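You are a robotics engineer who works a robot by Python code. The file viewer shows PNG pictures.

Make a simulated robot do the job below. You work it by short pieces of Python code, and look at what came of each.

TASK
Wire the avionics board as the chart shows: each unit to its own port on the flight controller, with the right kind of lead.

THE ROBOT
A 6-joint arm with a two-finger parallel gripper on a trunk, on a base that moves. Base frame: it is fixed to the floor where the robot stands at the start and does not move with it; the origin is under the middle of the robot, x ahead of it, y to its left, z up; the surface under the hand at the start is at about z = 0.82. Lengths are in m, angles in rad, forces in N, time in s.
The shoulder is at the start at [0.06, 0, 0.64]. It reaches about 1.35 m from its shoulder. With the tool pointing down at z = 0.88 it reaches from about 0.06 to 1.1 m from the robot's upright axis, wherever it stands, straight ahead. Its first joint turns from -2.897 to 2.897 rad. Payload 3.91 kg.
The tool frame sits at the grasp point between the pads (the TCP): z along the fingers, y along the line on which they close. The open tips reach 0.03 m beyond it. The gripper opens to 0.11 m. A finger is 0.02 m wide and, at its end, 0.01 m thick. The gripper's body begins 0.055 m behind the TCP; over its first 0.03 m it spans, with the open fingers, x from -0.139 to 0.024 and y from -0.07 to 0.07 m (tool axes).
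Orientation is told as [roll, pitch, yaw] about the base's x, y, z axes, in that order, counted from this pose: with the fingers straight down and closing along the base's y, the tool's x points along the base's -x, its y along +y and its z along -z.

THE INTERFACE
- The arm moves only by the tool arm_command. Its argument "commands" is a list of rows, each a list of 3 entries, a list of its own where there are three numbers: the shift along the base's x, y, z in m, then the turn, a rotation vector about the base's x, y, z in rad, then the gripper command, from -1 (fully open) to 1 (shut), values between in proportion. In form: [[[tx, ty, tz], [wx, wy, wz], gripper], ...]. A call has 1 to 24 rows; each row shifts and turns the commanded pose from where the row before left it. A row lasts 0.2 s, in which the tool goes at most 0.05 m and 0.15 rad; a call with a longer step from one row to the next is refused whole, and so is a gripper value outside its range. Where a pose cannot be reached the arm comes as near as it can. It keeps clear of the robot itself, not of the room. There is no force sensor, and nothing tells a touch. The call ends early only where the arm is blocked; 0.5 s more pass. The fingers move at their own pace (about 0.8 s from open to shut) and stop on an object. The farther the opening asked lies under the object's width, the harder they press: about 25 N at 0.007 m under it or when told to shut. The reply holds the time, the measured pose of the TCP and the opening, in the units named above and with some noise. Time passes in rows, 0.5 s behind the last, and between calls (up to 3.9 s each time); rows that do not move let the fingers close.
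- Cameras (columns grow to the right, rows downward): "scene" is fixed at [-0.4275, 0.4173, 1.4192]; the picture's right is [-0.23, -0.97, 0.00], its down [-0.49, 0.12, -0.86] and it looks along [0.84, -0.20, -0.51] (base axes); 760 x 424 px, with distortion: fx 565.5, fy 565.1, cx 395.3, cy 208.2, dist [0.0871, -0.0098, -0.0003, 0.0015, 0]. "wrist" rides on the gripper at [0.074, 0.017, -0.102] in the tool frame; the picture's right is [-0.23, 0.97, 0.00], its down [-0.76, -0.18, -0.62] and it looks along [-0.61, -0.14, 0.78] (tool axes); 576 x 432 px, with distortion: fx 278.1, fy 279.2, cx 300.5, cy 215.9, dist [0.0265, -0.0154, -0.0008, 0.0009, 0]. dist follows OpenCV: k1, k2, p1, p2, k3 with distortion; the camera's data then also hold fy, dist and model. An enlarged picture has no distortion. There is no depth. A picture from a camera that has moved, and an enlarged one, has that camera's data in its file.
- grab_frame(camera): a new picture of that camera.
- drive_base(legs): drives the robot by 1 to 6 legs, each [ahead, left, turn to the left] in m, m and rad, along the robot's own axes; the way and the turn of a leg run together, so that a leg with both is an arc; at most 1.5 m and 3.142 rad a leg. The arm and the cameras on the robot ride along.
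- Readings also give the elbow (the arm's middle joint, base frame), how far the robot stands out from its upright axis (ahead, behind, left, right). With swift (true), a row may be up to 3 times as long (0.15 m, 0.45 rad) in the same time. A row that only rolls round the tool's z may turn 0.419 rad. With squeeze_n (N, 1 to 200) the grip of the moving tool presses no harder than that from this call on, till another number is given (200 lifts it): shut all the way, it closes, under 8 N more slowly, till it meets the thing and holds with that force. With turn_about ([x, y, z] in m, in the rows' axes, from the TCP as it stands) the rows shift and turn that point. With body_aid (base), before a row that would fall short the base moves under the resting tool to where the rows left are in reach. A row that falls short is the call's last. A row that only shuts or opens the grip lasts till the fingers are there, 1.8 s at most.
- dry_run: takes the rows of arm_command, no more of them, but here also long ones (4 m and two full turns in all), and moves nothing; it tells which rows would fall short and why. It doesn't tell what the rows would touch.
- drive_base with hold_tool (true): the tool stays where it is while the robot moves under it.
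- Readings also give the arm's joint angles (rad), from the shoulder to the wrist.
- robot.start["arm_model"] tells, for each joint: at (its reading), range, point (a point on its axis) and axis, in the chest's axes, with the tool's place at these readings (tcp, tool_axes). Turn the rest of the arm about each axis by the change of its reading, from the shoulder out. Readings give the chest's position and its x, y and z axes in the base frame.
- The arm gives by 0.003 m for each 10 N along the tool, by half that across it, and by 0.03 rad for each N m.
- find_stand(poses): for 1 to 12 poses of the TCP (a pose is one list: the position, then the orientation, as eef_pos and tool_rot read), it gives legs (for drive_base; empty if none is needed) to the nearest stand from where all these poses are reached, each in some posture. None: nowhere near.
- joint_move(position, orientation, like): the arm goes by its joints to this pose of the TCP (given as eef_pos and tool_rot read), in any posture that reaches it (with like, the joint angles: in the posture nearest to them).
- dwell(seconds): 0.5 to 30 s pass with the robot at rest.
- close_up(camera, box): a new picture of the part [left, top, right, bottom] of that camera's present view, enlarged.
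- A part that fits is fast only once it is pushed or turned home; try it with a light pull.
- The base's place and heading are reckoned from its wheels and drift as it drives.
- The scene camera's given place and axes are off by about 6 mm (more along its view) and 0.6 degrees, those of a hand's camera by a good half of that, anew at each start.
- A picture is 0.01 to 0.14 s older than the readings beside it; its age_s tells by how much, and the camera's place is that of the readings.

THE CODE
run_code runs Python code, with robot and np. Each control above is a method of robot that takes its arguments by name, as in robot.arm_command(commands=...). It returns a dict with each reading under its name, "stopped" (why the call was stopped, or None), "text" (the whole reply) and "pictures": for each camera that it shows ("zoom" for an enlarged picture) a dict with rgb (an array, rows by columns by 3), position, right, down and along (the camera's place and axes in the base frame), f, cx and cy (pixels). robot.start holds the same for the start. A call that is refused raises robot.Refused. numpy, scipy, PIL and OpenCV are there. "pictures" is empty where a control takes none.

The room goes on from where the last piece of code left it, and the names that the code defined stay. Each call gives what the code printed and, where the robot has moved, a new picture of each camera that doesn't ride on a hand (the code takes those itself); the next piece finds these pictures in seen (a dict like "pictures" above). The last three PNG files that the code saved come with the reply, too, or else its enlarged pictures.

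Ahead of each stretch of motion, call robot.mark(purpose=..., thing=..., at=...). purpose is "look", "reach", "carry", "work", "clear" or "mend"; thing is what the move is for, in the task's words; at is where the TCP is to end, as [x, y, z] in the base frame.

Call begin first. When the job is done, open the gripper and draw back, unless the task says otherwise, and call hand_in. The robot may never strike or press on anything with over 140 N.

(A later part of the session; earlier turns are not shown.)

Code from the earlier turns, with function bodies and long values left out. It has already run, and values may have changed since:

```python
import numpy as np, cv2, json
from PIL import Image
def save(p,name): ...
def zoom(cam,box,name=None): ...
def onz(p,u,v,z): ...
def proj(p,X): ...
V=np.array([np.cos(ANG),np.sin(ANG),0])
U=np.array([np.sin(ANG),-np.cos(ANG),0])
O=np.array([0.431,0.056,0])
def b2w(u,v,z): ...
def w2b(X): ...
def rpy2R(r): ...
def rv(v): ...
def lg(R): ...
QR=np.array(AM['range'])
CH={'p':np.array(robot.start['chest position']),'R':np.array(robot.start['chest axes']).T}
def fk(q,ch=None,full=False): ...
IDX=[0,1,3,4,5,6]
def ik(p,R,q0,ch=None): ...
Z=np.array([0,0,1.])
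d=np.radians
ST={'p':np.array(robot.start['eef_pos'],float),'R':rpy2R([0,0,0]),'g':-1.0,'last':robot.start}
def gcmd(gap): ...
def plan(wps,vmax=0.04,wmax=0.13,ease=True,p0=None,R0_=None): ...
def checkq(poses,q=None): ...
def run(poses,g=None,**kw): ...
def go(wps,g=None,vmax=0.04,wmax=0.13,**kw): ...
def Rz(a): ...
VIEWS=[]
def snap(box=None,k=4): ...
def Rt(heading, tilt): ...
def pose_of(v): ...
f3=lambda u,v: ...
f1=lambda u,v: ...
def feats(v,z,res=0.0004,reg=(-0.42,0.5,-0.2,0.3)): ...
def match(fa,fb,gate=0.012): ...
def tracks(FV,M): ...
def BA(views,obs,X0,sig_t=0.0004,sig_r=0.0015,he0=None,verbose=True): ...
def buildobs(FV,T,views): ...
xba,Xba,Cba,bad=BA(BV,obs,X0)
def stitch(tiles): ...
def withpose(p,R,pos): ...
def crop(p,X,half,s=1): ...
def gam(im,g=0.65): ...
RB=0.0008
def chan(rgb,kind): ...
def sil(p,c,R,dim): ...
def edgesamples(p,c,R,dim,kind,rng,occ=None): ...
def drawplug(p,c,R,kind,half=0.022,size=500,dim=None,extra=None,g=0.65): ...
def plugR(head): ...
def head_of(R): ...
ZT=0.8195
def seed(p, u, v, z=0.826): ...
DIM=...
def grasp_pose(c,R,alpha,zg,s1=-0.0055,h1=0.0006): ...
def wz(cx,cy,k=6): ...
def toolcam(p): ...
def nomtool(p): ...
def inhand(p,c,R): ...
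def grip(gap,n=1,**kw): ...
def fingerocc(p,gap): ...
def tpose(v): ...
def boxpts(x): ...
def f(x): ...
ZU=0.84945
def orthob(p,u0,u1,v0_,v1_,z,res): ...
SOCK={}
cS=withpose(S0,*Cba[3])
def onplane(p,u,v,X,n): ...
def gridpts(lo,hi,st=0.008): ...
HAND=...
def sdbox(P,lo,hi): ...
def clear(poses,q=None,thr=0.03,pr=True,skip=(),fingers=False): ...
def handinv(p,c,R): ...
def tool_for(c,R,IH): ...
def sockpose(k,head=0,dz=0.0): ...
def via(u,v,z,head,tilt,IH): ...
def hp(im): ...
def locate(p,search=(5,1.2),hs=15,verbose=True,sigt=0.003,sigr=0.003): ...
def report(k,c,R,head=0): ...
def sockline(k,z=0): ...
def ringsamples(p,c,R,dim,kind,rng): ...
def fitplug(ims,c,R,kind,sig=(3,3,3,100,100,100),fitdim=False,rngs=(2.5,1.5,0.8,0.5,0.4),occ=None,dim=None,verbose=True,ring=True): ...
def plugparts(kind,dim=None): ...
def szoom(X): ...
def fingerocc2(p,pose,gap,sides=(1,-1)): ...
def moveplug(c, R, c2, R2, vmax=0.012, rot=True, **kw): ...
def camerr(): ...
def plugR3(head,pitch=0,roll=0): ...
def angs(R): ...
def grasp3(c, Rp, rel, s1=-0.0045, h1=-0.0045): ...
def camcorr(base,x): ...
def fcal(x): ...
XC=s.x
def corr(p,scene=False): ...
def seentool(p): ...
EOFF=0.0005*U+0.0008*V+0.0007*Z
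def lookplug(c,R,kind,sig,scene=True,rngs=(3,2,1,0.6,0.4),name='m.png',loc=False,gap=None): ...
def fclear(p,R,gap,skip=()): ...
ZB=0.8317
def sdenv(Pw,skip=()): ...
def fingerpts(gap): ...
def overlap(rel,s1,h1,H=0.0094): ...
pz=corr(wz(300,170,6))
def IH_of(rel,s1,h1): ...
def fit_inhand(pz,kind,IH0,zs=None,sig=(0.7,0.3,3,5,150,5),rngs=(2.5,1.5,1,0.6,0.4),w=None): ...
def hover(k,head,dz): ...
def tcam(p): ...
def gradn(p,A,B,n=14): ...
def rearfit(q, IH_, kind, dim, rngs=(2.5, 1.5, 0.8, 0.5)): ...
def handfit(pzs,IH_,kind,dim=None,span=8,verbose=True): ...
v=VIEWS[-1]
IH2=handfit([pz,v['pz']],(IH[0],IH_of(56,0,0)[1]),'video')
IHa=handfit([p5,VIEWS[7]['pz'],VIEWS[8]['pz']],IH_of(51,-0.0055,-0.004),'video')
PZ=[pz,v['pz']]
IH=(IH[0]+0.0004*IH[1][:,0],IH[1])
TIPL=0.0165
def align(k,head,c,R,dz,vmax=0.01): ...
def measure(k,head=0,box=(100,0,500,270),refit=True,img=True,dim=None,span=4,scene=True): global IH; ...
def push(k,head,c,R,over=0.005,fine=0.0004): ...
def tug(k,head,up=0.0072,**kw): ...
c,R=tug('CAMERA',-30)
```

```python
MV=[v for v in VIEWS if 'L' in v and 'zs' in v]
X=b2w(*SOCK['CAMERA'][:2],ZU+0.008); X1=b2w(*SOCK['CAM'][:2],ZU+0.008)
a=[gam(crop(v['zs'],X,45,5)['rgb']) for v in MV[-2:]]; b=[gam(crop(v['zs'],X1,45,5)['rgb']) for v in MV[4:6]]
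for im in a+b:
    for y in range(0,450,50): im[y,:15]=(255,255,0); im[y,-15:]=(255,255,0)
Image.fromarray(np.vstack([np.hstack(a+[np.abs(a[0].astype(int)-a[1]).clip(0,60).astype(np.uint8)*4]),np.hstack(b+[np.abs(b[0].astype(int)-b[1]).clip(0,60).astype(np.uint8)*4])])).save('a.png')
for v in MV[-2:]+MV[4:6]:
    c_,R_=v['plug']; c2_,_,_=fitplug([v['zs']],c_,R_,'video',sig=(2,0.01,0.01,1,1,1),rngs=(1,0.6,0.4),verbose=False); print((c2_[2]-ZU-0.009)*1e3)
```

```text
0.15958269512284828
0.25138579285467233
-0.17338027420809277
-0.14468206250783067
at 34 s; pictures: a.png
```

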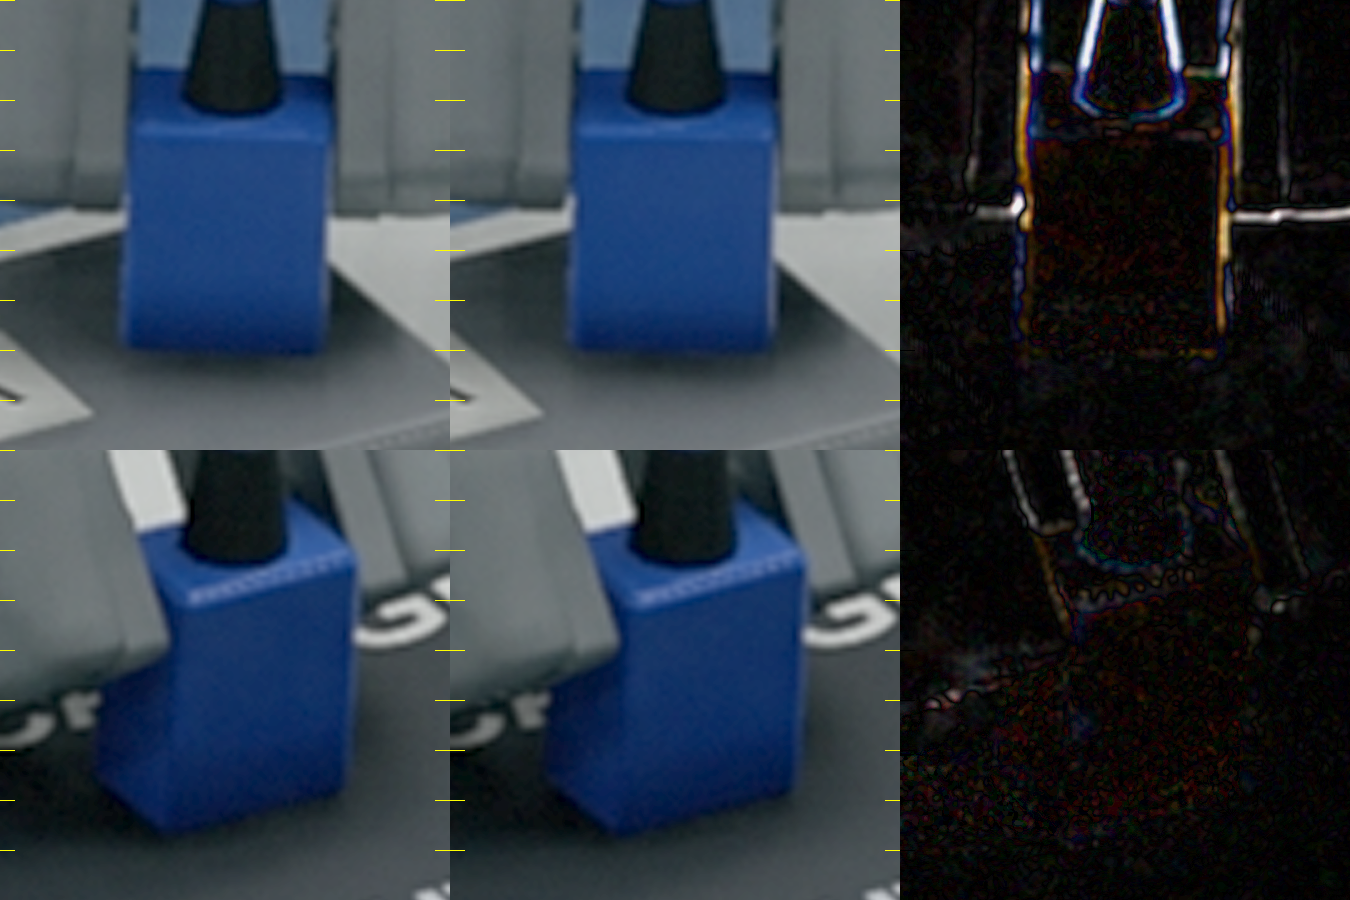

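```python
PLUGGED=['CAM','CAMERA']
def ikn(p,R,ch=None):
    ch=ch or CH; w=p-0.205*R[:,2]-ch['p']; az=np.arctan2(w[1],w[0]); hd=np.arctan2(-R[1,1]*0+R[:,1]@[-1,0,0],R[:,1]@[0,1,0])
    q7=(az-hd+np.pi)%(2*np.pi)-np.pi
    q,e=ik(p,R,[-az,0.0,0,1.95,0,1.3,q7],ch); q[6]=(q[6]+np.pi)%(2*np.pi)-np.pi; return q,e
def envclear(p,R,skip=()):
    out=[]
    for k,H in HAND.items():
        for o,s in sdenv(p+H@R.T,skip).items(): out.append((s.min(),k,o))
    out.sort(); return ', '.join('%s/%s %.0f'%(k,o,m*1e3) for m,k,o in out[:2])
for k in SOCK:
    if k in PLUGGED: continue
    print(k.ljust(9),end='')
    for h in (0,180):
        for rel in (52,55): print('| h%d r%d'%(h,rel),envclear(*tool_for(*sockpose(k,h),IH_of(rel,-0.0055,-0.0042))).split(',')[0].replace('copper/',''),end=' ')
    print()
need={}
for k in ('M1','M2','M3','M4','PWR','RECEIVER','blue','green','orange'): need[k]=tool_for(*sockpose(k,180,0.02),IH_of(53,-0.0055,-0.0042))
for k in ('POWER','MODEM'): need[k]=tool_for(*sockpose(k,180),IH_of(44,-0.007,-0.0042))
for k in ('RC','GPS','TEL','VIDEO','red','COMPASS'): need[k]=tool_for(*sockpose(k,0,0.02),IH_of(53,-0.0055,-0.0042))
for n,(u,v,h) in dict(Yn=(-.453,-.157,180),Yf=(-.45,.13,0),Y2=(-.18,-.048,95),Wn=(-.52,-.05,150),W2=(-.47,.04,80),Df=(.37,.24,5),Cf=(.315,.33,0),Cn=(.316,-.047,180),Wnl=(.145,.205,90),Bl=(.1,.28,90),Al=(.06,.36,90),Wfl=(.235,.4,90),Bul=(.035,.44,90)).items():
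    need[n]=grasp3(b2w(u,v,0.8245),plugR(h),53,-0.0055,-0.0042)
def stand(u,v): return {'p':b2w(u,v,0.639),'R':CH['R']}
for su,sv in ((0.2,-0.48),(0.25,-0.52),(0.3,-0.48),(0.3,-0.55),(-0.3,-0.5)):
    ch=stand(su,sv); s=''
    for n,(p,R) in need.items():
        q,e=ikn(p,R,ch); m=np.minimum(q-QR[:,0],QR[:,1]-q)[IDX]; pts=fk(q,ch,True)[2]
        ua=sdenv(pts[1]+np.linspace(0,1,30)[:,None]*(pts[3]-pts[1]))['table'].min()-0.075
        if e>1e-3 or m.min()<0.12 or ua<0.02 or abs(q[5])<0.45: s+=' %s[j%d %.2f ua %.0f q5 %.2f]'%(n,IDX[m.argmin()],m.min(),ua*1e3,q[5])
    print((su,sv),s)
```

```text
RC       | h0 r52 board 6 | h0 r55 CAMERA 14 | h180 r52 MODEM -9 | h180 r55 MODEM -3 
GPS      | h0 r52 board 6 | h0 r55 board 15 | h180 r52 POWER -9 | h180 r55 POWER -3 
VTX      | h0 r52 board 6 | h0 r55 VIDEO 14 | h180 r52 POWER -10 | h180 r55 POWER -4 
TEL      | h0 r52 board 6 | h0 r55 VIDEO 14 | h180 r52 POWER -10 | h180 r55 POWER -3 
M1       | h0 r52 CAMERA -8 | h0 r55 CAMERA -1 | h180 r52 board 6 | h180 r55 MODEM 12 
M2       | h0 r52 CAMERA -8 | h0 r55 plug_CAMERA -5 | h180 r52 board 6 | h180 r55 MODEM 12 
M3       | h0 r52 plug_CAMERA -5 | h0 r55 plug_CAMERA -5 | h180 r52 POWER 5 | h180 r55 POWER 11 
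M4       | h0 r52 VIDEO -6 | h0 r55 VIDEO -1 | h180 r52 POWER 5 | h180 r55 POWER 11 
PWR      | h0 r52 VIDEO -9 | h0 r55 VIDEO -2 | h180 r52 POWER 5 | h180 r55 POWER 11 
blue     | h0 r52 chart -5 | h0 r55 chart -1 | h180 r52 board 5 | h180 r55 green 9 
VIDEO    | h0 r52 table 17 | h0 r55 table 26 | h180 r52 FC -11 | h180 r55 FC -4 
red      | h0 r52 table 17 | h0 r55 table 26 | h180 r52 orange 5 | h180 r55 orange 9 
COMPASS  | h0 r52 board 5 | h0 r55 board 14 | h180 r52 motor2 -5 | h180 r55 motor2 -1 
orange   | h0 r52 board 5 | h0 r55 red 10 | h180 r52 table 27 | h180 r55 table 35 
POWER    | h0 r52 FC -10 | h0 r55 plug_CAM -5 | h180 r52 table 42 | h180 r55 table 48 
MODEM    | h0 r52 FC -10 | h0 r55 FC -4 | h180 r52 table 42 | h180 r55 table 48 
green    | h0 r52 board 5 | h0 r55 blue 9 | h180 r52 table 27 | h180 r55 table 35 
RECEIVER | h0 r52 motor1 -5 | h0 r55 motor1 -1 | h180 r52 board 5 | h180 r55 board 14 
(0.2, -0.48)  POWER[j3 0.10 ua 210 q5 0.78] VIDEO[j5 0.11 ua 90 q5 1.90] Df[j3 0.48 ua 153 q5 0.35] Cf[j3 0.61 ua 128 q5 0.18] Cn[j6 0.03 ua 129 q5 1.93] Wfl[j5 0.44 ua 12 q5 1.56] Bul[j5 0.60 ua 1 q5 1.41]
(0.25, -0.52)  VIDEO[j5 0.08 ua 104 q5 1.93] red[j5 0.10 ua 126 q5 1.90] Df[j3 0.53 ua 183 q5 0.27] Cf[j3 0.68 ua 154 q5 0.14] Cn[j6 -0.05 ua 155 q5 1.96] Bul[j5 0.61 ua 6 q5 1.40]
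(0.3, -0.48)  VIDEO[j5 0.11 ua 81 q5 1.90] Df[j3 0.43 ua 159 q5 0.21] Cf[j3 0.59 ua 131 q5 0.09] Cn[j6 -0.12 ua 132 q5 1.94] Wfl[j5 0.54 ua 20 q5 1.47] Bul[j5 0.68 ua -0 q5 1.32]
(0.3, -0.55)  VIDEO[j5 0.05 ua 109 q5 1.96] red[j5 0.08 ua 136 q5 1.93] Yn[j5 0.12 ua 113 q5 1.89] Df[j3 0.56 ua 204 q5 0.21] Cf[j3 0.73 ua 171 q5 0.13] Cn[j6 -0.12 ua 172 q5 1.97] Bul[j5 0.61 ua 3 q5 1.39]
(-0.3, -0.5)  VIDEO[j5 0.09 ua 82 q5 1.92] red[j5 0.10 ua 77 q5 1.91] Yn[j6 0.11 ua 176 q5 1.89] Yf[j3 0.31 ua 201 q5 0.27] Cn[j5 0.09 ua 78 q5 1.91] Wnl[j5 0.08 ua 45 q5 1.93] Bl[j5 0.10 ua 16 q5 1.91] Al[j5 0.09 ua -24 q5 1.92] Wfl[j5 -0.17 ua -92 q5 2.18] Bul[j5 0.02 ua -88 q5 1.99]
at 34 s; pictures: none, as the robot has not moved
```

```python
robot.mark(purpose='clear',thing='video lead plug in the camera unit',at=[float(x) for x in b2w(-.04,.12,1.06)])
run([(ST['p']-Z*0.0012,ST['R'])],gcmd(0.023)); r=grip(0.023)
wps=[(ST['p']-ST['R'][:,2]*0.04,ST['R'],0.02),(b2w(0.0,.175,1.0),Rt(-25,-25)),(b2w(-.06,.10,1.07),Rt(10,-5))]
poses=plan(wps); print(checkq(poses)[1]); clear(poses,fingers=True,skip=('plug_CAMERA',))
r=run(poses)
dl=b2w(0.2,-0.50,0)-CH['p']; dl[2]=0; print(dl)
robot.mark(purpose='reach',thing='power lead (base to a stand that reaches its sockets)',at=[float(x) for x in ST['p']])
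r=robot.drive_base(legs=[[float(dl[0]),float(dl[1]),0.0]],hold_tool=True); print(r['text']); ST['last']=r
v=snap([100,0,500,270],4); v['img']=stitch(v['tiles']); save(v['base'],'a.png')
L=locate(corr(v['img']),search=(12,3,1.2),sigt=0.02,sigr=0.01)
```

```text
t 34.9 b [-20.9 140.5 884.3] dp [-1.8  0.1  2.5] dR [ 0.002  0.002 -0.004] gap 0.0231 q [-0.119, 0.089, 0.0, 1.888, 0.246, 1.745, 0.382] stopped None
t 35.2 b [-20.7 140.4 884.3] dp [-1.8 -0.1  2.5] dR [ 0.002  0.002 -0.004] gap 0.0231 q [-0.119, 0.089, 0.0, 1.888, 0.246, 1.745, 0.382] stopped None
[2.5652335  1.2952358  0.70337592 2.62149955 0.17992538 2.62558437]
clear: fingers/CAMERA 10@0, fingers/board 28@0, fingers/VIDEO 28@0, copper/table 30@0 | q [-0.3  -0.17  0.    1.75 -0.01  1.65 -0.11]
t 38.0 b [ -62.1   99.2 1071.8] dp [-1.3  1.9  1.8] dR [ 0.004  0.007 -0.001] gap 0.0231 q [-0.3, -0.176, 0.0, 1.749, -0.005, 1.658, -0.11] stopped None
[-0.06927743 -0.25586389  0.        ]
clock: 43.9
eef_pos: [0.5117, 0.1378, 1.0714]
tool_rot: [0.002, 0.093, 0.416]
finger_gap: 0.0231
joint angles: [-0.642, 0.127, 0.0, 1.424, 0.023, 1.674, 0.234]
elbow: [0.0876, -0.1844, 1.2203]
robot x, y, heading: [-0.0719, -0.2603, 0.006]
stands out: [0.719, 0.305, 0.502, 0.305]
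chest position: [-0.0053, -0.2584, 0.6395]
chest axes: [[1.0, 0.005, -0.0032], [-0.005, 1.0, -0.0016], [0.0032, 0.0016, 1.0]]
loc n 101 med 0.101 inl 0.74 dx [-1.76 -3.5   0.3  -0.71 -5.42 -5.54] sd [0.53 0.26 0.09 1.06 2.38 0.31]
at 44 s; pictures: scene, a.png
```

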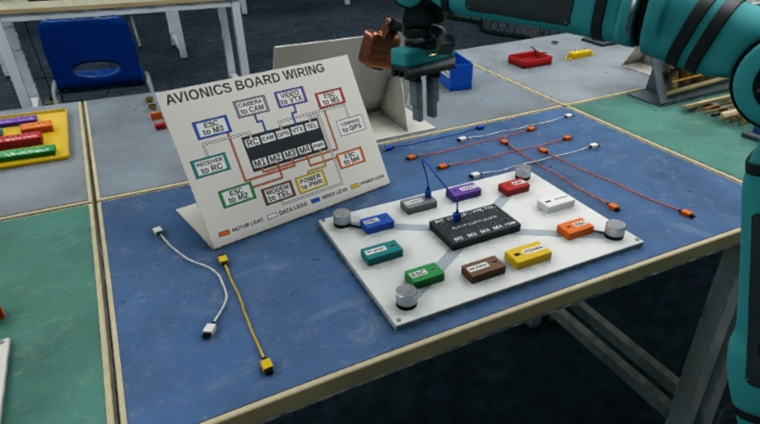

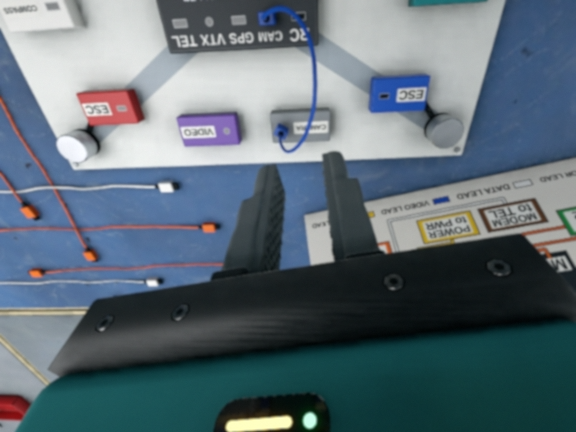

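```python
W={'R':np.eye(3),'t':np.zeros(3)}
def corr(p,scene=False):
    if scene: return withpose(p,*Cba[3])
    R,pos=camcorr(p,XC); return withpose(p,W['R']@R,W['R']@pos+W['t'])
def rows_of(poses,g):
    p,R=ST['p'],ST['R']; rows=[]
    for i,(p2,R2) in enumerate(poses):
        gi=g[i] if hasattr(g,'__len__') else g
        rows.append([[float(x) for x in W['R'].T@(p2-p)],[float(x) for x in W['R'].T@lg(R2@R.T)],float(gi)]); p,R=p2,R2
    return rows
def readpose(r): return W['R']@np.array(r['eef_pos'])+W['t'],W['R']@rpy2R(r['tool_rot'])
def status(r):
    p,R=readpose(r)
    print('t',r['clock'],'b',np.round(w2b(p)*1000,1),'dp',np.round((p-ST['p'])*1000,1),'dR',np.round(lg(R@ST['R'].T),3),'gap',r['finger_gap'],'q',np.round(r['joint angles'],2),'stopped',r['stopped'])
def run(poses,g=None,**kw):
    g=ST['g'] if g is None else g
    for i in range(0,len(poses),24):
        ch=poses[i:i+24]; gg=g[i:i+24] if hasattr(g,'__len__') else g
        r=robot.arm_command(commands=rows_of(ch,gg),**kw); ST['last']=r
        ST['p'],ST['R']=ch[-1]; ST['g']=gg[-1] if hasattr(gg,'__len__') else gg
        if r['stopped']:
            status(r); print(r['text']); ST['p'],ST['R']=readpose(r); raise RuntimeError('stopped')
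    status(r); return r
def rebase(img):
    p=corr(img); L=locate(p,search=(12,3,1.2),sigt=0.02,sigr=np.array([0.001,0.001,0.02])); t0,Ra=seentool(p); t1,Rb=seentool(withpose(p,*L))
    dR=Rz(lg(Rb@Ra.T)[2]); dt=(t1-dR@t0)*[1,1,0]; W['R']=dR@W['R']; W['t']=dR@W['t']+dt
    r=ST['last']; CH['p']=W['R']@np.array(r['chest position'])+W['t']; CH['R']=W['R']@np.array(r['chest axes']).T
    return t1,Rb
t1,Rb=rebase(v['img']); print(W, w2b(CH['p']),(t1-EOFF-ST['p'])*1e3,lg(Rb@ST['R'].T))
ST['p']=W['R']@ST['p']+W['t']; ST['R']=W['R']@ST['R']; print((t1-EOFF-ST['p'])*1e3,lg(Rb@ST['R'].T)); status(ST['last'])
def findplug(u,v,head,kind,zg=ZT,size=330,px=None):
    zc=zg+DIM[kind][2]/2; c=b2w(u,v,zc) if px is None else onz(cS,*px,zc); zs=szoom(c)
    c,R,_=fitplug([zs],c,plugR(head),kind,sig=(8,8,0.01,1,1,300),rngs=(7,5,4,3,2,1,0.6,0.4)); print(kind,np.round(w2b(c)*1e3,1),angs(R))
    return c,R,drawplug(zs,c,R,kind,size=size)
Yn=findplug(-.453,-.157,180,'power'); Yf=findplug(0,0,0,'power',px=(224,260)); Wn=findplug(0,0,150,'data',px=(210,329)); Wf=findplug(0,0,20,'data',px=(158,231))
Image.fromarray(np.hstack([a[2] for a in (Yn,Yf,Wn,Wf)])).save('a.png')
```

```text
loc n 101 med 0.102 inl 0.73 dx [-0.75 -3.43  0.24 -1.06 -0.82 -5.85] sd [0.2  0.15 0.09 0.62 0.9  0.27]
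{'R': array([[ 0.9999829 ,  0.00584747,  0.        ],
       [-0.00584747,  0.9999829 ,  0.        ],
       [ 0.        ,  0.        ,  1.        ]]), 't': array([-0.00155768, -0.0004281 ,  0.        ])} [ 0.20333582 -0.5007931   0.6395    ] [-2.52426694 -0.87260591 -1.04469207] [-0.00079064  0.00620367  0.00241556]
[-1.76309708  2.56461314 -1.04469207] [-0.0007725   0.00620597  0.00826305]
t 43.9 b [ -57.5   96.  1071.4] dp [-2.5  0.1  1.4] dR [-0.     0.006  0.005] gap 0.0231 q [-0.64  0.13  0.    1.42  0.02  1.67  0.23] stopped None
fit n [82] [0] med 0.073 inl 0.86 dx [  0.68  -0.45  -0.     0.07  -0.01 -18.6 ] sd [0.12 0.04 0.01 1.   1.   6.53] dr 0.00 
power [-453.5 -157.7  825.3] [178.9  -0.    0. ]
fit n [78] [0] med 0.039 inl 0.90 dx [ -0.82   1.53  -0.    -0.01   0.01 -11.12] sd [0.11 0.04 0.01 1.   1.   6.46] dr 0.00 
power [-452.3  128.7  825.3] [-0.6  0.  -0. ]
fit n [80] [0] med 0.053 inl 1.00 dx [  1.35  -0.25  -0.    -0.02   0.01 -46.72] sd [0.08 0.05 0.01 1.   1.   9.29] dr 0.00 
data [-509.8  -43.3  824.4] [147.3   0.   -0. ]
fit n [84] [0] med 0.045 inl 0.98 dx [   0.04    0.24    0.      0.     -0.05 -155.05] sd [0.1  0.05 0.01 1.   1.   6.51] dr 0.00 
data [-542.   287.5  824.5] [11.1 -0.   0. ]
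at 44 s; pictures: a.png
```

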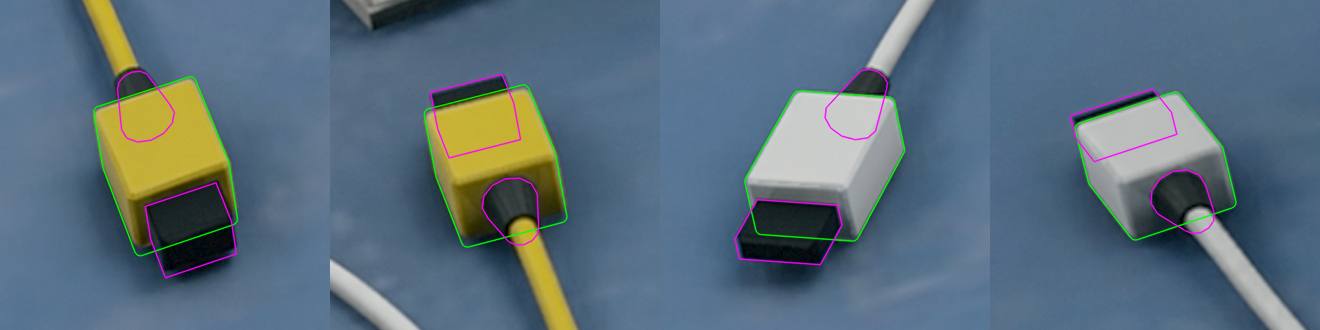

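```python
ST['p'],ST['R']=t1-EOFF,Rb
def tractrix(path,p2,Ltot):
    # path: plug-1 centres (world); p2 board (u,v); returns track of plug 2 and least cable clearance
    p2=np.array(p2,float); tr=[p2.copy()]; worst=(9,None,None); P=w2b(np.array(path))
    P=np.vstack([a+np.linspace(0,1,6)[:-1,None]*(b-a) for a,b in zip(P[:-1],P[1:])]+[P[-1:]])
    for a in P:
        zg=(ZB if abs(p2[0])<0.26 and abs(p2[1])<0.175 else ZT)+0.005; h=a[2]+0.025-zg; reach=np.sqrt(max((Ltot-0.036)**2-h*h,1e-6))
        dd=p2-a[:2]; n=np.linalg.norm(dd)
        if n>reach: p2=a[:2]+dd/n*reach
        tr.append(p2.copy()); s=np.linspace(0,1,30)[:,None]; C=np.r_[p2,zg]*(1-s)+(a+[0,0,0.025])*s; C[:,2]-=0.008*np.sin(np.pi*s[:,0])
        for k,x in sdenv(O+C[:,:1]*U+C[:,1:2]*V+C[:,2:]*Z,('table','board')).items():
            if x.min()<worst[0]: worst=(x.min(),k,np.round(p2*1e3))
    tr=np.array(tr); print('plug2 track',np.round(tr[::max(1,len(tr)//7)]*1e3).astype(int).tolist(),'end',np.round(tr[-1]*1e3),'cable min clear',worst); return tr
cY,RY=Yn[:2]
def pickpose(c,R,alpha,kind,zg=None,c2=0.0068,h1=0.0005):
    zg=c[2]-DIM[kind][2]/2 if zg is None else zg
    return grasp_pose(c,R,alpha,zg,s1=c2-0.02*np.cos(d(alpha)),h1=h1)
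pg,Rg=pickpose(cY,RY,55,'power'); print(envclear(pg,Rg))
wpsA=[(b2w(-.27,-.02,1.05),Rt(95,15)),(b2w(-.44,-.11,.94),Rt(172,48)),(pg+Z*0.02-0.008*RY[:,0]-EOFF,Rg,0.025)]
poses=plan(wpsA); print(len(poses),checkq(poses)[1]); clear(poses,fingers=True)
IHn=IH_of(54,-0.0047,-0.0053); IH=IHn
wpsB=[via(-.44,-.165,.87,179,47,IH),via(-.30,-.185,.945,180,15,IH),via(-.10,-.135,.93,180,-15,IH),via(.02,-.06,.905,180,-33,IH),hover('PWR',180,0.02),hover('PWR',180,0.004)]
pb=plan(wpsB,p0=pg,R0_=Rg); q=checkq(poses)[0][-1]; print(len(pb),checkq(pb,q)[1]); clear(pb,q,fingers=True)
tr=tractrix([p+R@IH[0] for p,R in pb],(-.452,.129),0.286)
```

```text
cam/table 8, body/table 37
27 [1.74781788 1.53742501 1.02915144 2.13694995 0.16677896 0.71478679]
clear: fingers/table 20@26, cam/table 27@26 | q [-1.11  0.49  0.    1.45  0.73  1.84 -2.29]
18 [1.69551149 1.08661325 0.27697275 2.17118016 0.20912972 0.48353811]
clear: fingers/FC 13@17, copper/POWER 18@17, fingers/table 20@0, copper/board 21@17 | q [-0.63 -0.35  0.    2.29 -0.39  0.65 -2.5 ]
plug2 track [[-452, 129], [-449, 54], [-428, -1], [-392, -45], [-344, -74], [-279, -90], [-217, -90], [-171, -81]] end [-171.  -81.] cable min clear (np.float64(-0.005982089001739965), 'green', array([-200.,  -87.]))
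at 44 s; pictures: none, as the robot has not moved
```

```python
wpsB=[via(-.44,-.16,.87,179,47,IH),via(-.30,-.125,.935,180,15,IH),via(-.10,-.075,.925,180,-15,IH),via(.02,-.035,.90,180,-33,IH),hover('PWR',180,0.02),hover('PWR',180,0.004)]
pb=plan(wpsB,p0=pg,R0_=Rg); tr=tractrix([p+R@IH[0] for p,R in pb],(-.452,.129),0.286)
robot.mark(purpose='reach',thing='power lead, near plug',at=[float(x) for x in pg])
r=run(poses,gcmd(0.026))
def lookw(c,R,kind,sig=(0.4,3,3,1,1,30),name='m.png',dim=None,fitdim=False,rngs=(3,2,1,0.6,0.4)):
    v=snap(); u_,v_=proj(corr(v['base']),c)[0]; pz=corr(wz(u_,v_,6)); pose=seentool(pz)
    c2,R2,dm=fitplug([pz],c,R,kind,sig=sig,rngs=rngs,occ=[fingerocc2(pz,pose,ST['last']['finger_gap'],(1,))],dim=dim,fitdim=fitdim)
    print('plug',np.round(w2b(c2)*1000,1),angs(R2)); inhand(pz,c2,R2)
    Image.fromarray(drawplug(pz,c2,R2,kind,half=0.024,size=450,dim=dm)).save(name); v['pz']=pz; return c2,R2,pz
c,R,pz=lookw(cY,RY,'power',fitdim=0.4)
```

```text
plug2 track [[-452, 129], [-450, 71], [-442, 51], [-417, 22], [-368, -8], [-302, -28], [-240, -35], [-178, -34]] end [-178.  -34.] cable min clear (np.float64(0.005153663681736753), 'FC', array([-178.,  -34.]))
t 50.3 b [-452.  -128.3  867.8] dp [-1.  -1.6  3.1] dR [-0.001  0.005 -0.001] gap 0.026 q [-1.11  0.49  0.    1.45  0.73  1.84 -2.28] stopped None
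fit n [77] [29] med 0.049 inl 0.98 dx [ 0.08 -0.82 -2.67 -0.01  0.01 18.11] sd [0.4  0.07 0.11 1.   1.   7.3 ] dr 0.02 ('dim', array([17.94, 13.89, 10.31]))
plug [-454.3 -157.7  822.7] [180.   0.   0.]
C1 in plug axes (mm) [-11.14   2.98  16.84] tilt 55.3 y-axis [0.018 1.    0.001]
at 50 s; pictures: scene, m.png
```

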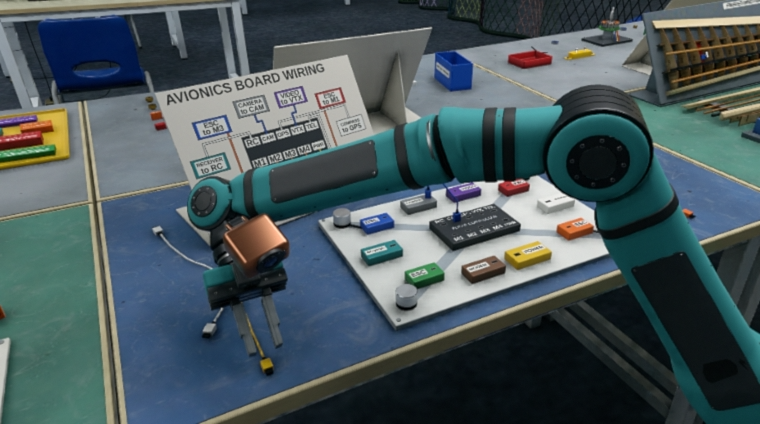

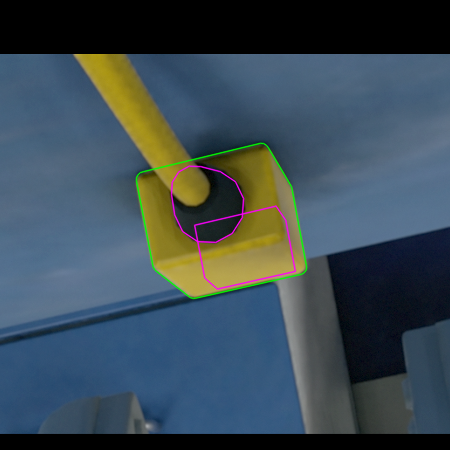

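```python
DIM['power']=[0.018,0.0139,0.0103]
def descend(c,R,pz,alpha,kind,g=None,**kw):
    pt,Rt_=seentool(pz); pg,Rg=pickpose(c,R,alpha,kind,**kw); dR=Rg@Rt_.T
    return go([(ST['p']+pg-pt,dR@ST['R'])],g=g,vmax=0.01)
c=c+0.0006*V
r=descend(c,R,pz,55,'power')
c,R,pz=lookw(c,R,'power',rngs=(2,1,0.6,0.4))
```

```text
t 51.4 b [-454.7 -134.9  846.6] dp [-1.4 -2.4  3.3] dR [-0.007  0.004 -0.005] gap 0.026 q [-1.12  0.5   0.    1.48  0.72  1.82 -2.31] stopped None
fit n [68] [21] med 0.082 inl 0.94 dx [ 0.27  0.99  1.19  0.01  0.2  -2.16] sd [0.38 0.07 0.07 1.   0.99 7.58] dr 0.03 
plug [-453.3 -157.4  823.9] [179.8   0.    0. ]
C1 in plug axes (mm) [-3.18  0.27 -4.27] tilt 55.1 y-axis [-0.001  1.     0.004]
at 51 s; pictures: scene, m.png
```

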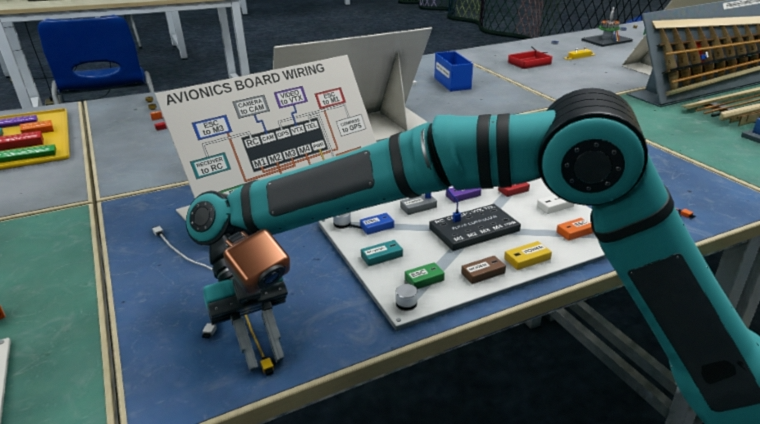

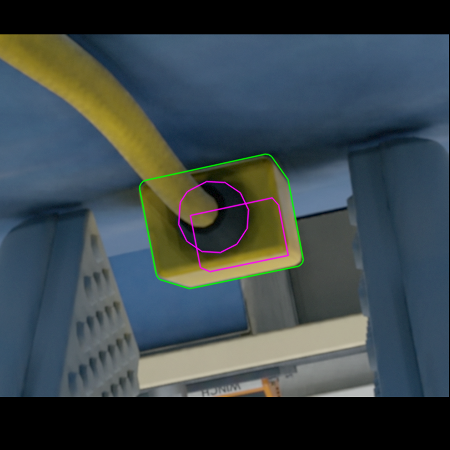

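```python
def closeon(c,R,pz,alpha,kind,shift=None):
    global IH,PZ
    poses=[(ST['p'],ST['R'])]; g=[1.0]
    if shift is not None:
        p=ST['p']+shift; poses=[(p,ST['R']),(p,ST['R'])]; g=[ST['g'],1.0]
    IH0=handinv(pz,c,R)
    if shift is not None: IH0=(IH0[0]-ST['R'].T@shift,IH0[1])
    run(poses,g); v=snap(); p=corr(wz(300,170,6)); PZ=[p]
    rel=np.degrees(np.arctan2(IH0[1][2,0],-IH0[1][2,2])); IH=handfit(PZ,(IH0[0]*[1,0,1],IH_of(rel,0,0)[1]),kind)
    pt,Rt_=seentool(p); c,R=pt+Rt_@IH[0],Rt_@IH[1]; inhand(p,c,R); zs=szoom(c)
    im=np.hstack([drawplug(p,c,R,kind,half=0.016,size=400),drawplug(zs,c,R,kind,half=0.03,size=400,extra=[(pt+np.array([[-.01,y,0.01],[-.01,y,.03],[.01,y,.03],[.01,y,.01]])@Rt_.T,(255,255,0)) for y in (-0.007,0.007)])])
    Image.fromarray(im).save('m.png')
closeon(c,R,pz,55,'power',shift=-0.0009*R[:,0]-0.0002*Z)
```

```text
t 52.0 b [-455.3 -135.9  846.1] dp [-3.4 -2.2  3. ] dR [-0.007  0.006 -0.007] gap 0.0129 q [-1.12  0.5   0.    1.48  0.72  1.82 -2.31] stopped None
ring n 23 med 0.07 dr 0.14 rel cands [(np.float64(55.2), 1.89), (np.float64(57.6), 0.18), (np.float64(48.0), 0.04), (np.float64(48.9), 0.04)]
C1 in plug axes (mm) [-4.03  0.03 -4.11] tilt 55.2 y-axis [ 0.  1. -0.]
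at 52 s; pictures: scene, m.png
```

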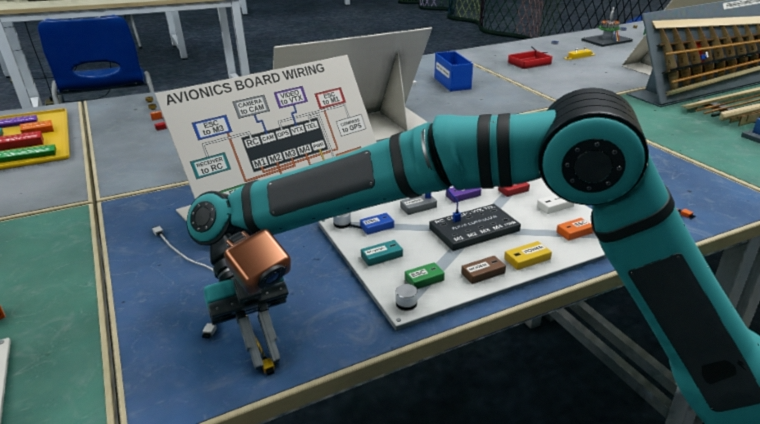

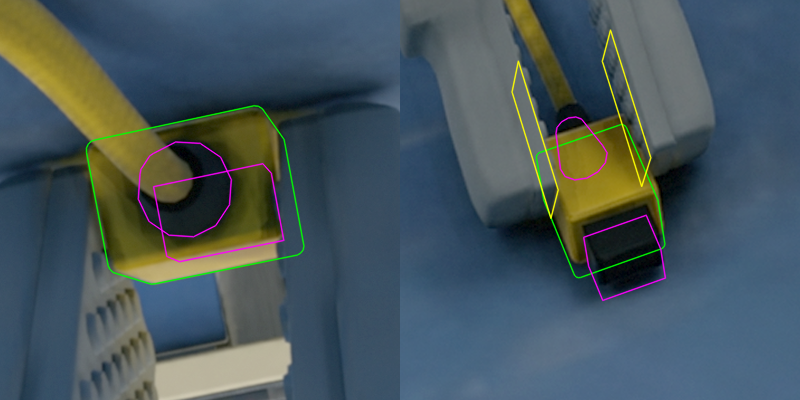

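```python
def settle(poses,n=1): return poses+[poses[-1]]*n
wpsB=[via(-.44,-.162,.87,179,47,IH),via(-.30,-.143,.938,180,15,IH),via(-.10,-.093,.926,180,-15,IH),via(.02,-.042,.90,180,-33,IH),(*hover('PWR',180,0.018),0.03),(*hover('PWR',180,0.004),0.012)]
pb=plan(wpsB,vmax=0.035); tr=tractrix([p+R@IH[0] for p,R in pb],(-.452,.129),0.286); print(checkq(pb)[1]); clear(pb,fingers=True)
robot.mark(purpose='carry',thing='power lead plug to the PWR port',at=[float(x) for x in hover('PWR',180,-0.0075)[0]])
r=run(settle(pb))
c,R=measure('PWR',180)
zz=zoom('scene',[310,180,560,320],'a.png')
```

```text
plug2 track [[-452, 129], [-450, 66], [-437, 32], [-405, -2], [-350, -32], [-282, -49], [-219, -52], [-180, -49]] end [-180.  -49.] cable min clear (np.float64(0.005153663681736753), 'FC', array([-180.,  -49.]))
[1.72257377 1.10931738 0.28359826 2.17253917 0.20071695 0.47050896]
clear: fingers/FC 12@19, fingers/table 15@0, copper/POWER 20@19, copper/board 24@19 | q [-0.63 -0.35  0.    2.28 -0.37  0.67 -2.52]
t 56.6 b [ 63.9 -43.9 894.8] dp [-0.6 -3.9  2.6] dR [-0.002  0.009 -0.005] gap 0.0128 q [-0.63 -0.35  0.    2.27 -0.35  0.68 -2.53] stopped None
loc n 121 med 0.043 inl 0.88 dx [0.75 3.71 0.33 3.74 0.84 1.93] sd [0.11 0.07 0.17 1.31 1.38 0.62]
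ring n 31 med 0.04 dr -0.01 rel cands [(np.float64(54.4), 1.49), (np.float64(56.9), 0.17), (np.float64(57.8), 0.13), (np.float64(51.8), 0.04)]
C1 in plug axes (mm) [-4.06  0.02 -4.01] tilt 54.4 y-axis [-0.  1. -0.]
tip-socket (u,v,z) mm [ 1.72 -0.68  4.89] rot err mrad (u,v,z) [-21.   2.   0.]
at 57 s; pictures: scene, m.png, a.png
```

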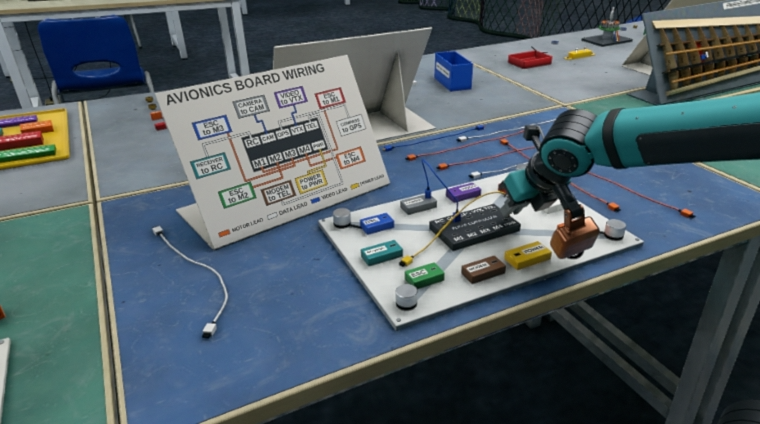

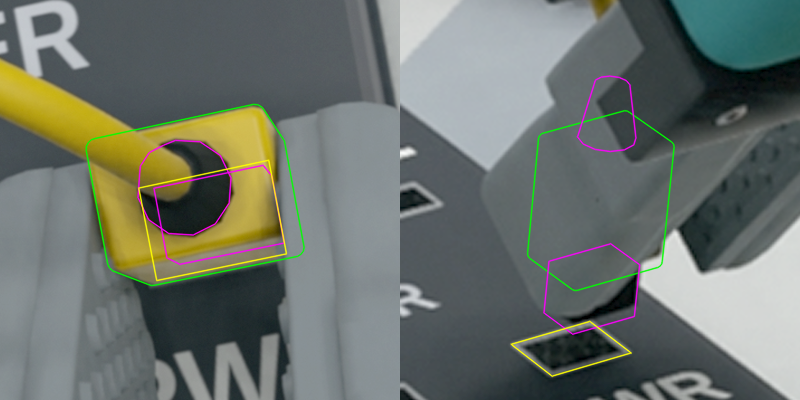

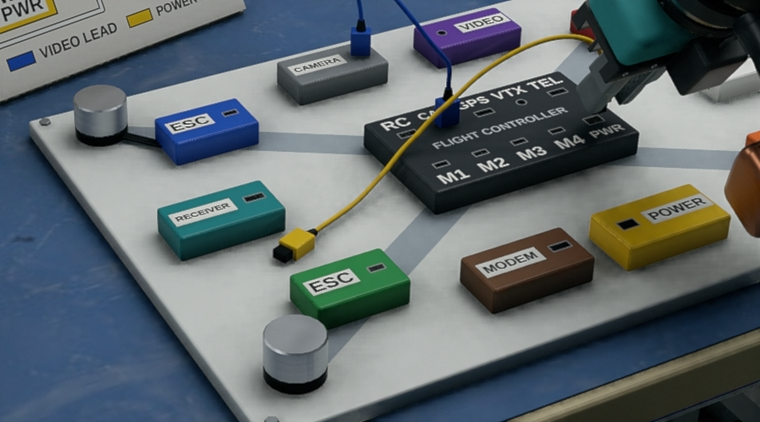

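```python
def faceprof(p,IH_,kind):
    q=tcam(p); c,R=IH_; rc=c-R[:,0]*(0.009-RB*0.8); s=np.arange(3.8,8,0.05); out={}
    for nm,fn in dict(left=lambda t:([0,-t,-.003],[0,-t,.003]),bottom=lambda t:([0,-.005,-t],[0,.005,-t]),top=lambda t:([0,-.005,t],[0,.004,t])).items():
        g=np.array([gradn(q,rc+R@fn(t/1e3)[0],rc+R@fn(t/1e3)[1]) for t in s]); pk=[i for i in range(1,len(s)-1) if g[i]>g[i-1] and g[i]>=g[i+1] and g[i]>0.15*g.max()]
        out[nm]=[(round(float(s[i]),2),round(float(g[i]),2)) for i in pk]
    return out
print('power',faceprof(PZ[-1],IH,'power')); print('video',faceprof(VIEWS[8]['pz'],IHa,'video'))
q=crop(tcam(PZ[-1]),IH[0]-IH[1][:,0]*0.005,120,3); Image.fromarray(q['rgb']).save('a.png')
```

```text
power {'left': [(3.9, 0.29), (6.4, 0.76), (6.9, 1.15), (7.2, 0.86)], 'bottom': [(4.95, 2.22)], 'top': [(4.35, 0.66), (4.95, 1.14), (6.75, 1.32)]}
video {'left': [(6.4, 1.35), (6.8, 0.78), (7.4, 0.66)], 'bottom': [(4.25, 0.7), (4.75, 0.63), (4.95, 0.77)], 'top': [(4.25, 0.88), (4.95, 1.11), (5.45, 0.32), (6.8, 0.24), (6.9, 0.24), (7.3, 1.32)]}
at 57 s; pictures: a.png
```

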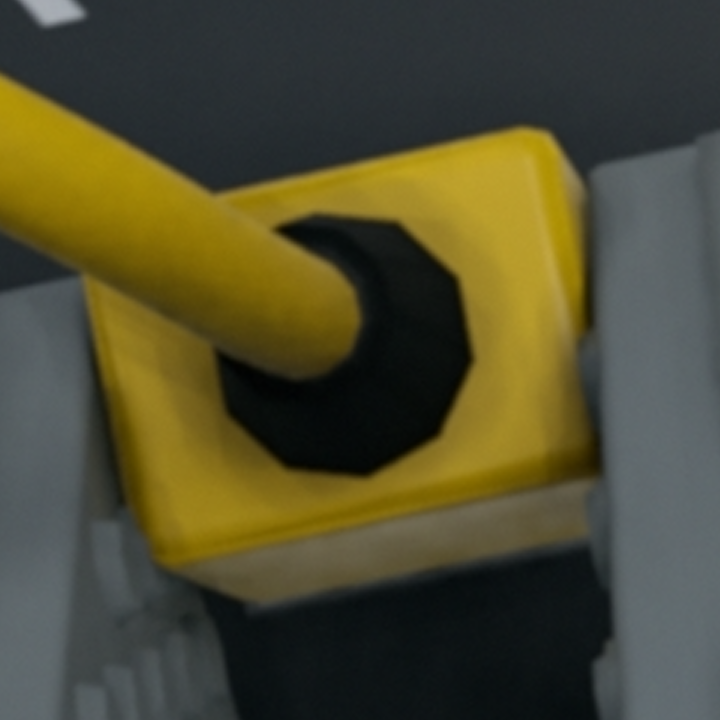

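```python
for k in DIM: DIM[k]=[0.018,0.0139,0.00995]
IH=handfit(PZ[-2:],IH,'power',span=4); pz=PZ[-1]; pt,Rt_=seentool(pz); c,R=pt+Rt_@IH[0],Rt_@IH[1]; report('PWR',c,R,180)
p,R2,_=align('PWR',180,c,R,0.0015); r=run([(p,R2),(p,R2)])
c,R=measure('PWR',180)
```

```text
ring n 31 med 0.04 dr -0.01 rel cands [(np.float64(53.8), 1.49), (np.float64(56.3), 0.17), (np.float64(57.2), 0.13), (np.float64(51.2), 0.04)]
tip-socket (u,v,z) mm [ 1.72 -0.94  4.9 ] rot err mrad (u,v,z) [-32.   2.   0.]
t 57.2 b [ 60.6 -44.1 892.1] dp [-0.9 -2.4  4. ] dR [ 0.003  0.005 -0.004] gap 0.0128 q [-0.64 -0.35  0.    2.29 -0.41  0.64 -2.47] stopped None
loc n 118 med 0.038 inl 0.89 dx [ 0.36  3.26  1.19  3.36 -0.03  4.38] sd [0.11 0.06 0.16 1.23 1.36 0.64]
ring n 30 med 0.05 dr -0.01 rel cands [(np.float64(53.8), 1.77), (np.float64(50.8), 0.34), (np.float64(56.3), 0.18)]
C1 in plug axes (mm) [-4.11  0.01 -4.07] tilt 53.8 y-axis [-0.  1. -0.]
tip-socket (u,v,z) mm [-0.54  0.56  2.1 ] rot err mrad (u,v,z) [6. 1. 0.]
at 57 s; pictures: scene, m.png
```

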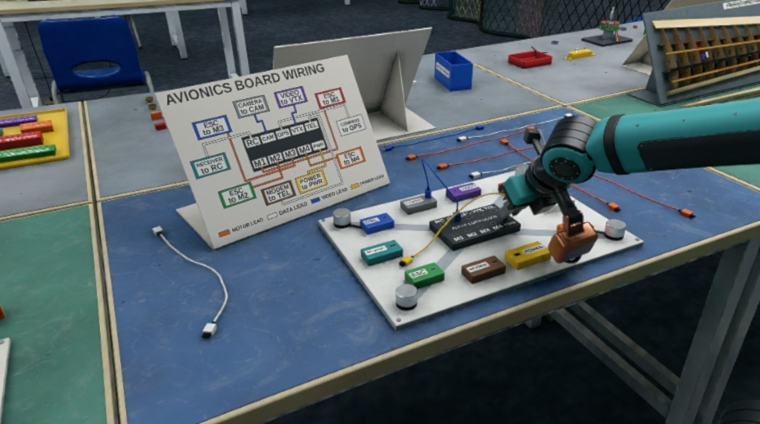

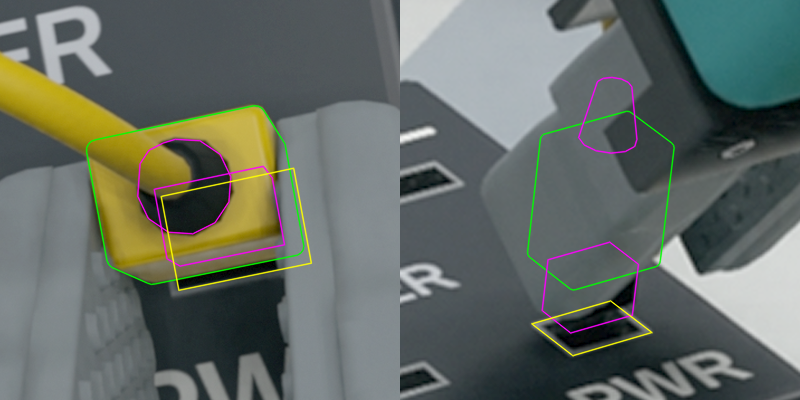

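```python
r=push('PWR',180,c,R,fine=0.0008)
c,R=measure('PWR',180)
```

```text
t 58.9 b [ 60.5 -45.5 880.4] dp [-2.1 -2.1  6.9] dR [ 0.004 -0.001 -0.003] gap 0.0128 q [-0.64 -0.35  0.    2.31 -0.43  0.62 -2.45] stopped None
loc n 116 med 0.042 inl 0.91 dx [1.48 1.75 0.24 3.55 1.3  5.8 ] sd [0.1  0.06 0.16 1.3  1.36 0.68]
ring n 30 med 0.04 dr -0.01 rel cands [(np.float64(54.0), 1.72), (np.float64(55.8), 0.28), (np.float64(56.1), 0.27), (np.float64(57.0), 0.25)]
C1 in plug axes (mm) [-4.09  0.02 -4.05] tilt 54.0 y-axis [-0.  1.  0.]
tip-socket (u,v,z) mm [-0.59 -0.63 -8.56] rot err mrad (u,v,z) [9. 1. 1.]
at 59 s; pictures: scene, m.png
```

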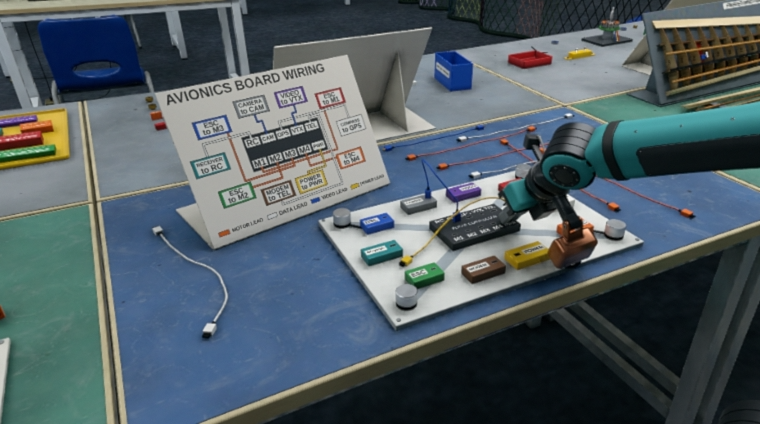

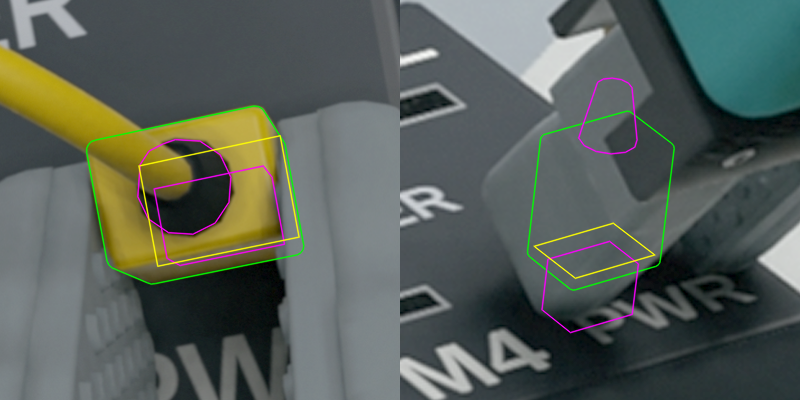

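```python
c,R=tug('PWR',180,up=0.0058)
cY2=onz(cS,407,261,ZB+0.005); zs=szoom(cY2)
c2,R2,_=fitplug([zs],cY2,plugR3(100,5,0),'power',sig=(4,4,1,200,100,300),rngs=(5,4,3,2,1,0.6,0.4)); print(w2b(c2)*1e3,angs(R2))
Image.fromarray(drawplug(zs,c2,R2,'power',half=0.035)).save('a.png')
```

```text
t 59.4 b [ 60.5 -45.1 880.7] dp [-1.7 -2.1  1.4] dR [-0.001  0.008 -0.003] gap 0.0128 q [-0.64 -0.34  0.    2.31 -0.41  0.64 -2.47] stopped None
loc n 116 med 0.043 inl 0.91 dx [ 0.42  3.   -0.06  3.97  0.87  3.99] sd [0.1  0.06 0.16 1.33 1.37 0.68]
C1 in plug axes (mm) [-4.09  0.02 -4.05] tilt 54.0 y-axis [-0.  1. -0.]
tip-socket (u,v,z) mm [-0.58 -0.66 -8.55] rot err mrad (u,v,z) [-2. -2.  0.]
pull (mm of arm give) 0.3
fit n [70] [0] med 0.050 inl 0.90 dx [  0.54  -1.28  -0.06 143.25 -29.18 225.32] sd [ 0.7   0.96  0.94 19.43 20.83 20.68] dr 0.00 
[-166.42184179  -37.93809355  836.59646222] [112.8   2.3   9.1]
at 59 s; pictures: scene, a.png
```

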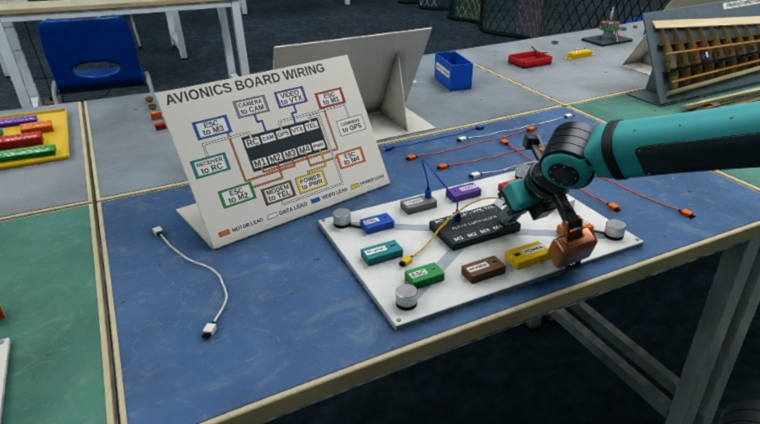

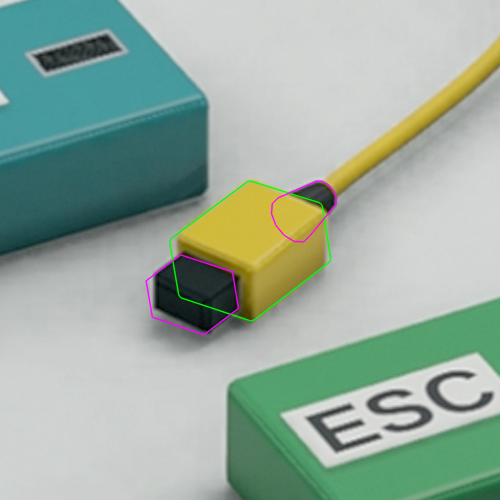

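```python
run([(ST['p']+Z*0.0015,ST['R'])]); c,R=measure('PWR',180,refit=False,img=False)
PLUGGED=['CAM','CAMERA','PWR']
c2,R2,_=fitplug([zs],np.r_[c2[:2],ZB+0.005],plugR(113),'power',sig=(4,4,0.01,1,1,300),rngs=(2,1,0.6,0.4)); print(w2b(c2)*1e3,angs(R2))
pg,Rg=pickpose(c2,plugR(102),44,'power',c2=0.0072); print(envclear(pg,Rg),'|',fclear(pg,Rg,0.022))
ih=IH_of(44,0.0072-0.02*np.cos(d(44)),-0.0045); pi_,Ri_=tool_for(*sockpose('POWER',180),ih); print(envclear(pi_,Ri_),ikn(pi_,Ri_)[0])
wps=[(ST['p']-ST['R'][:,2]*0.04,ST['R'],0.02),(b2w(0.0,-.08,.965),Rt(150,-5)),(b2w(-.11,-.04,.93),Rt(105,38)),(pg+Z*0.024-0.008*plugR(102)[:,0]-EOFF,Rg,0.02)]
poses=plan(wps); print(len(poses),checkq(poses)[1]); res=clear(poses,fingers=True,skip=('plug_PWR',))
```

```text
t 59.8 b [ 61.  -44.9 881.8] dp [-1.4 -2.5  1. ] dR [-0.003  0.014 -0.005] gap 0.0128 q [-0.64 -0.34  0.    2.3  -0.4   0.64 -2.47] stopped None
loc n 116 med 0.043 inl 0.90 dx [-0.51  2.13 -0.99  2.11  0.5   4.69] sd [0.1  0.06 0.16 1.33 1.38 0.68]
C1 in plug axes (mm) [-4.09  0.02 -4.05] tilt 54.0 y-axis [-0.  1. -0.]
tip-socket (u,v,z) mm [-0.59 -0.66 -8.57] rot err mrad (u,v,z) [-8. -1. -0.]
fit n [73] [0] med 0.143 inl 0.70 dx [ -0.2   -0.01  -0.     0.02  -0.05 103.22] sd [ 0.12  0.08  0.01  1.    1.   14.76] dr 0.00 
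[-166.2439681   -37.85136451  836.69997863] [118.9  -0.    0. ]
cam/FC 19, cam/plug_CAM 28 | RECEIVER -0.9 board 0.5 table 12.7
copper/table 28, block/table 64 [-0.99752059 -0.49837887  0.          2.45019999 -0.83585174  0.73524547 -1.86758263]
20 [2.14046306 1.06728831 0.26154983 2.00243311 0.64755578 0.52798849]
clear: fingers/RECEIVER 9@19, fingers/FC 10@0, copper/POWER 19@0, copper/board 20@0, fingers/board 24@19, fingers/green 25@19, copper/table 29@0 | q [-0.62 -0.03  0.    2.06  0.86  1.13 -1.79]
at 60 s; pictures: scene, 432_zoom.png, 433_zoom.png, 434_zoom.png
```

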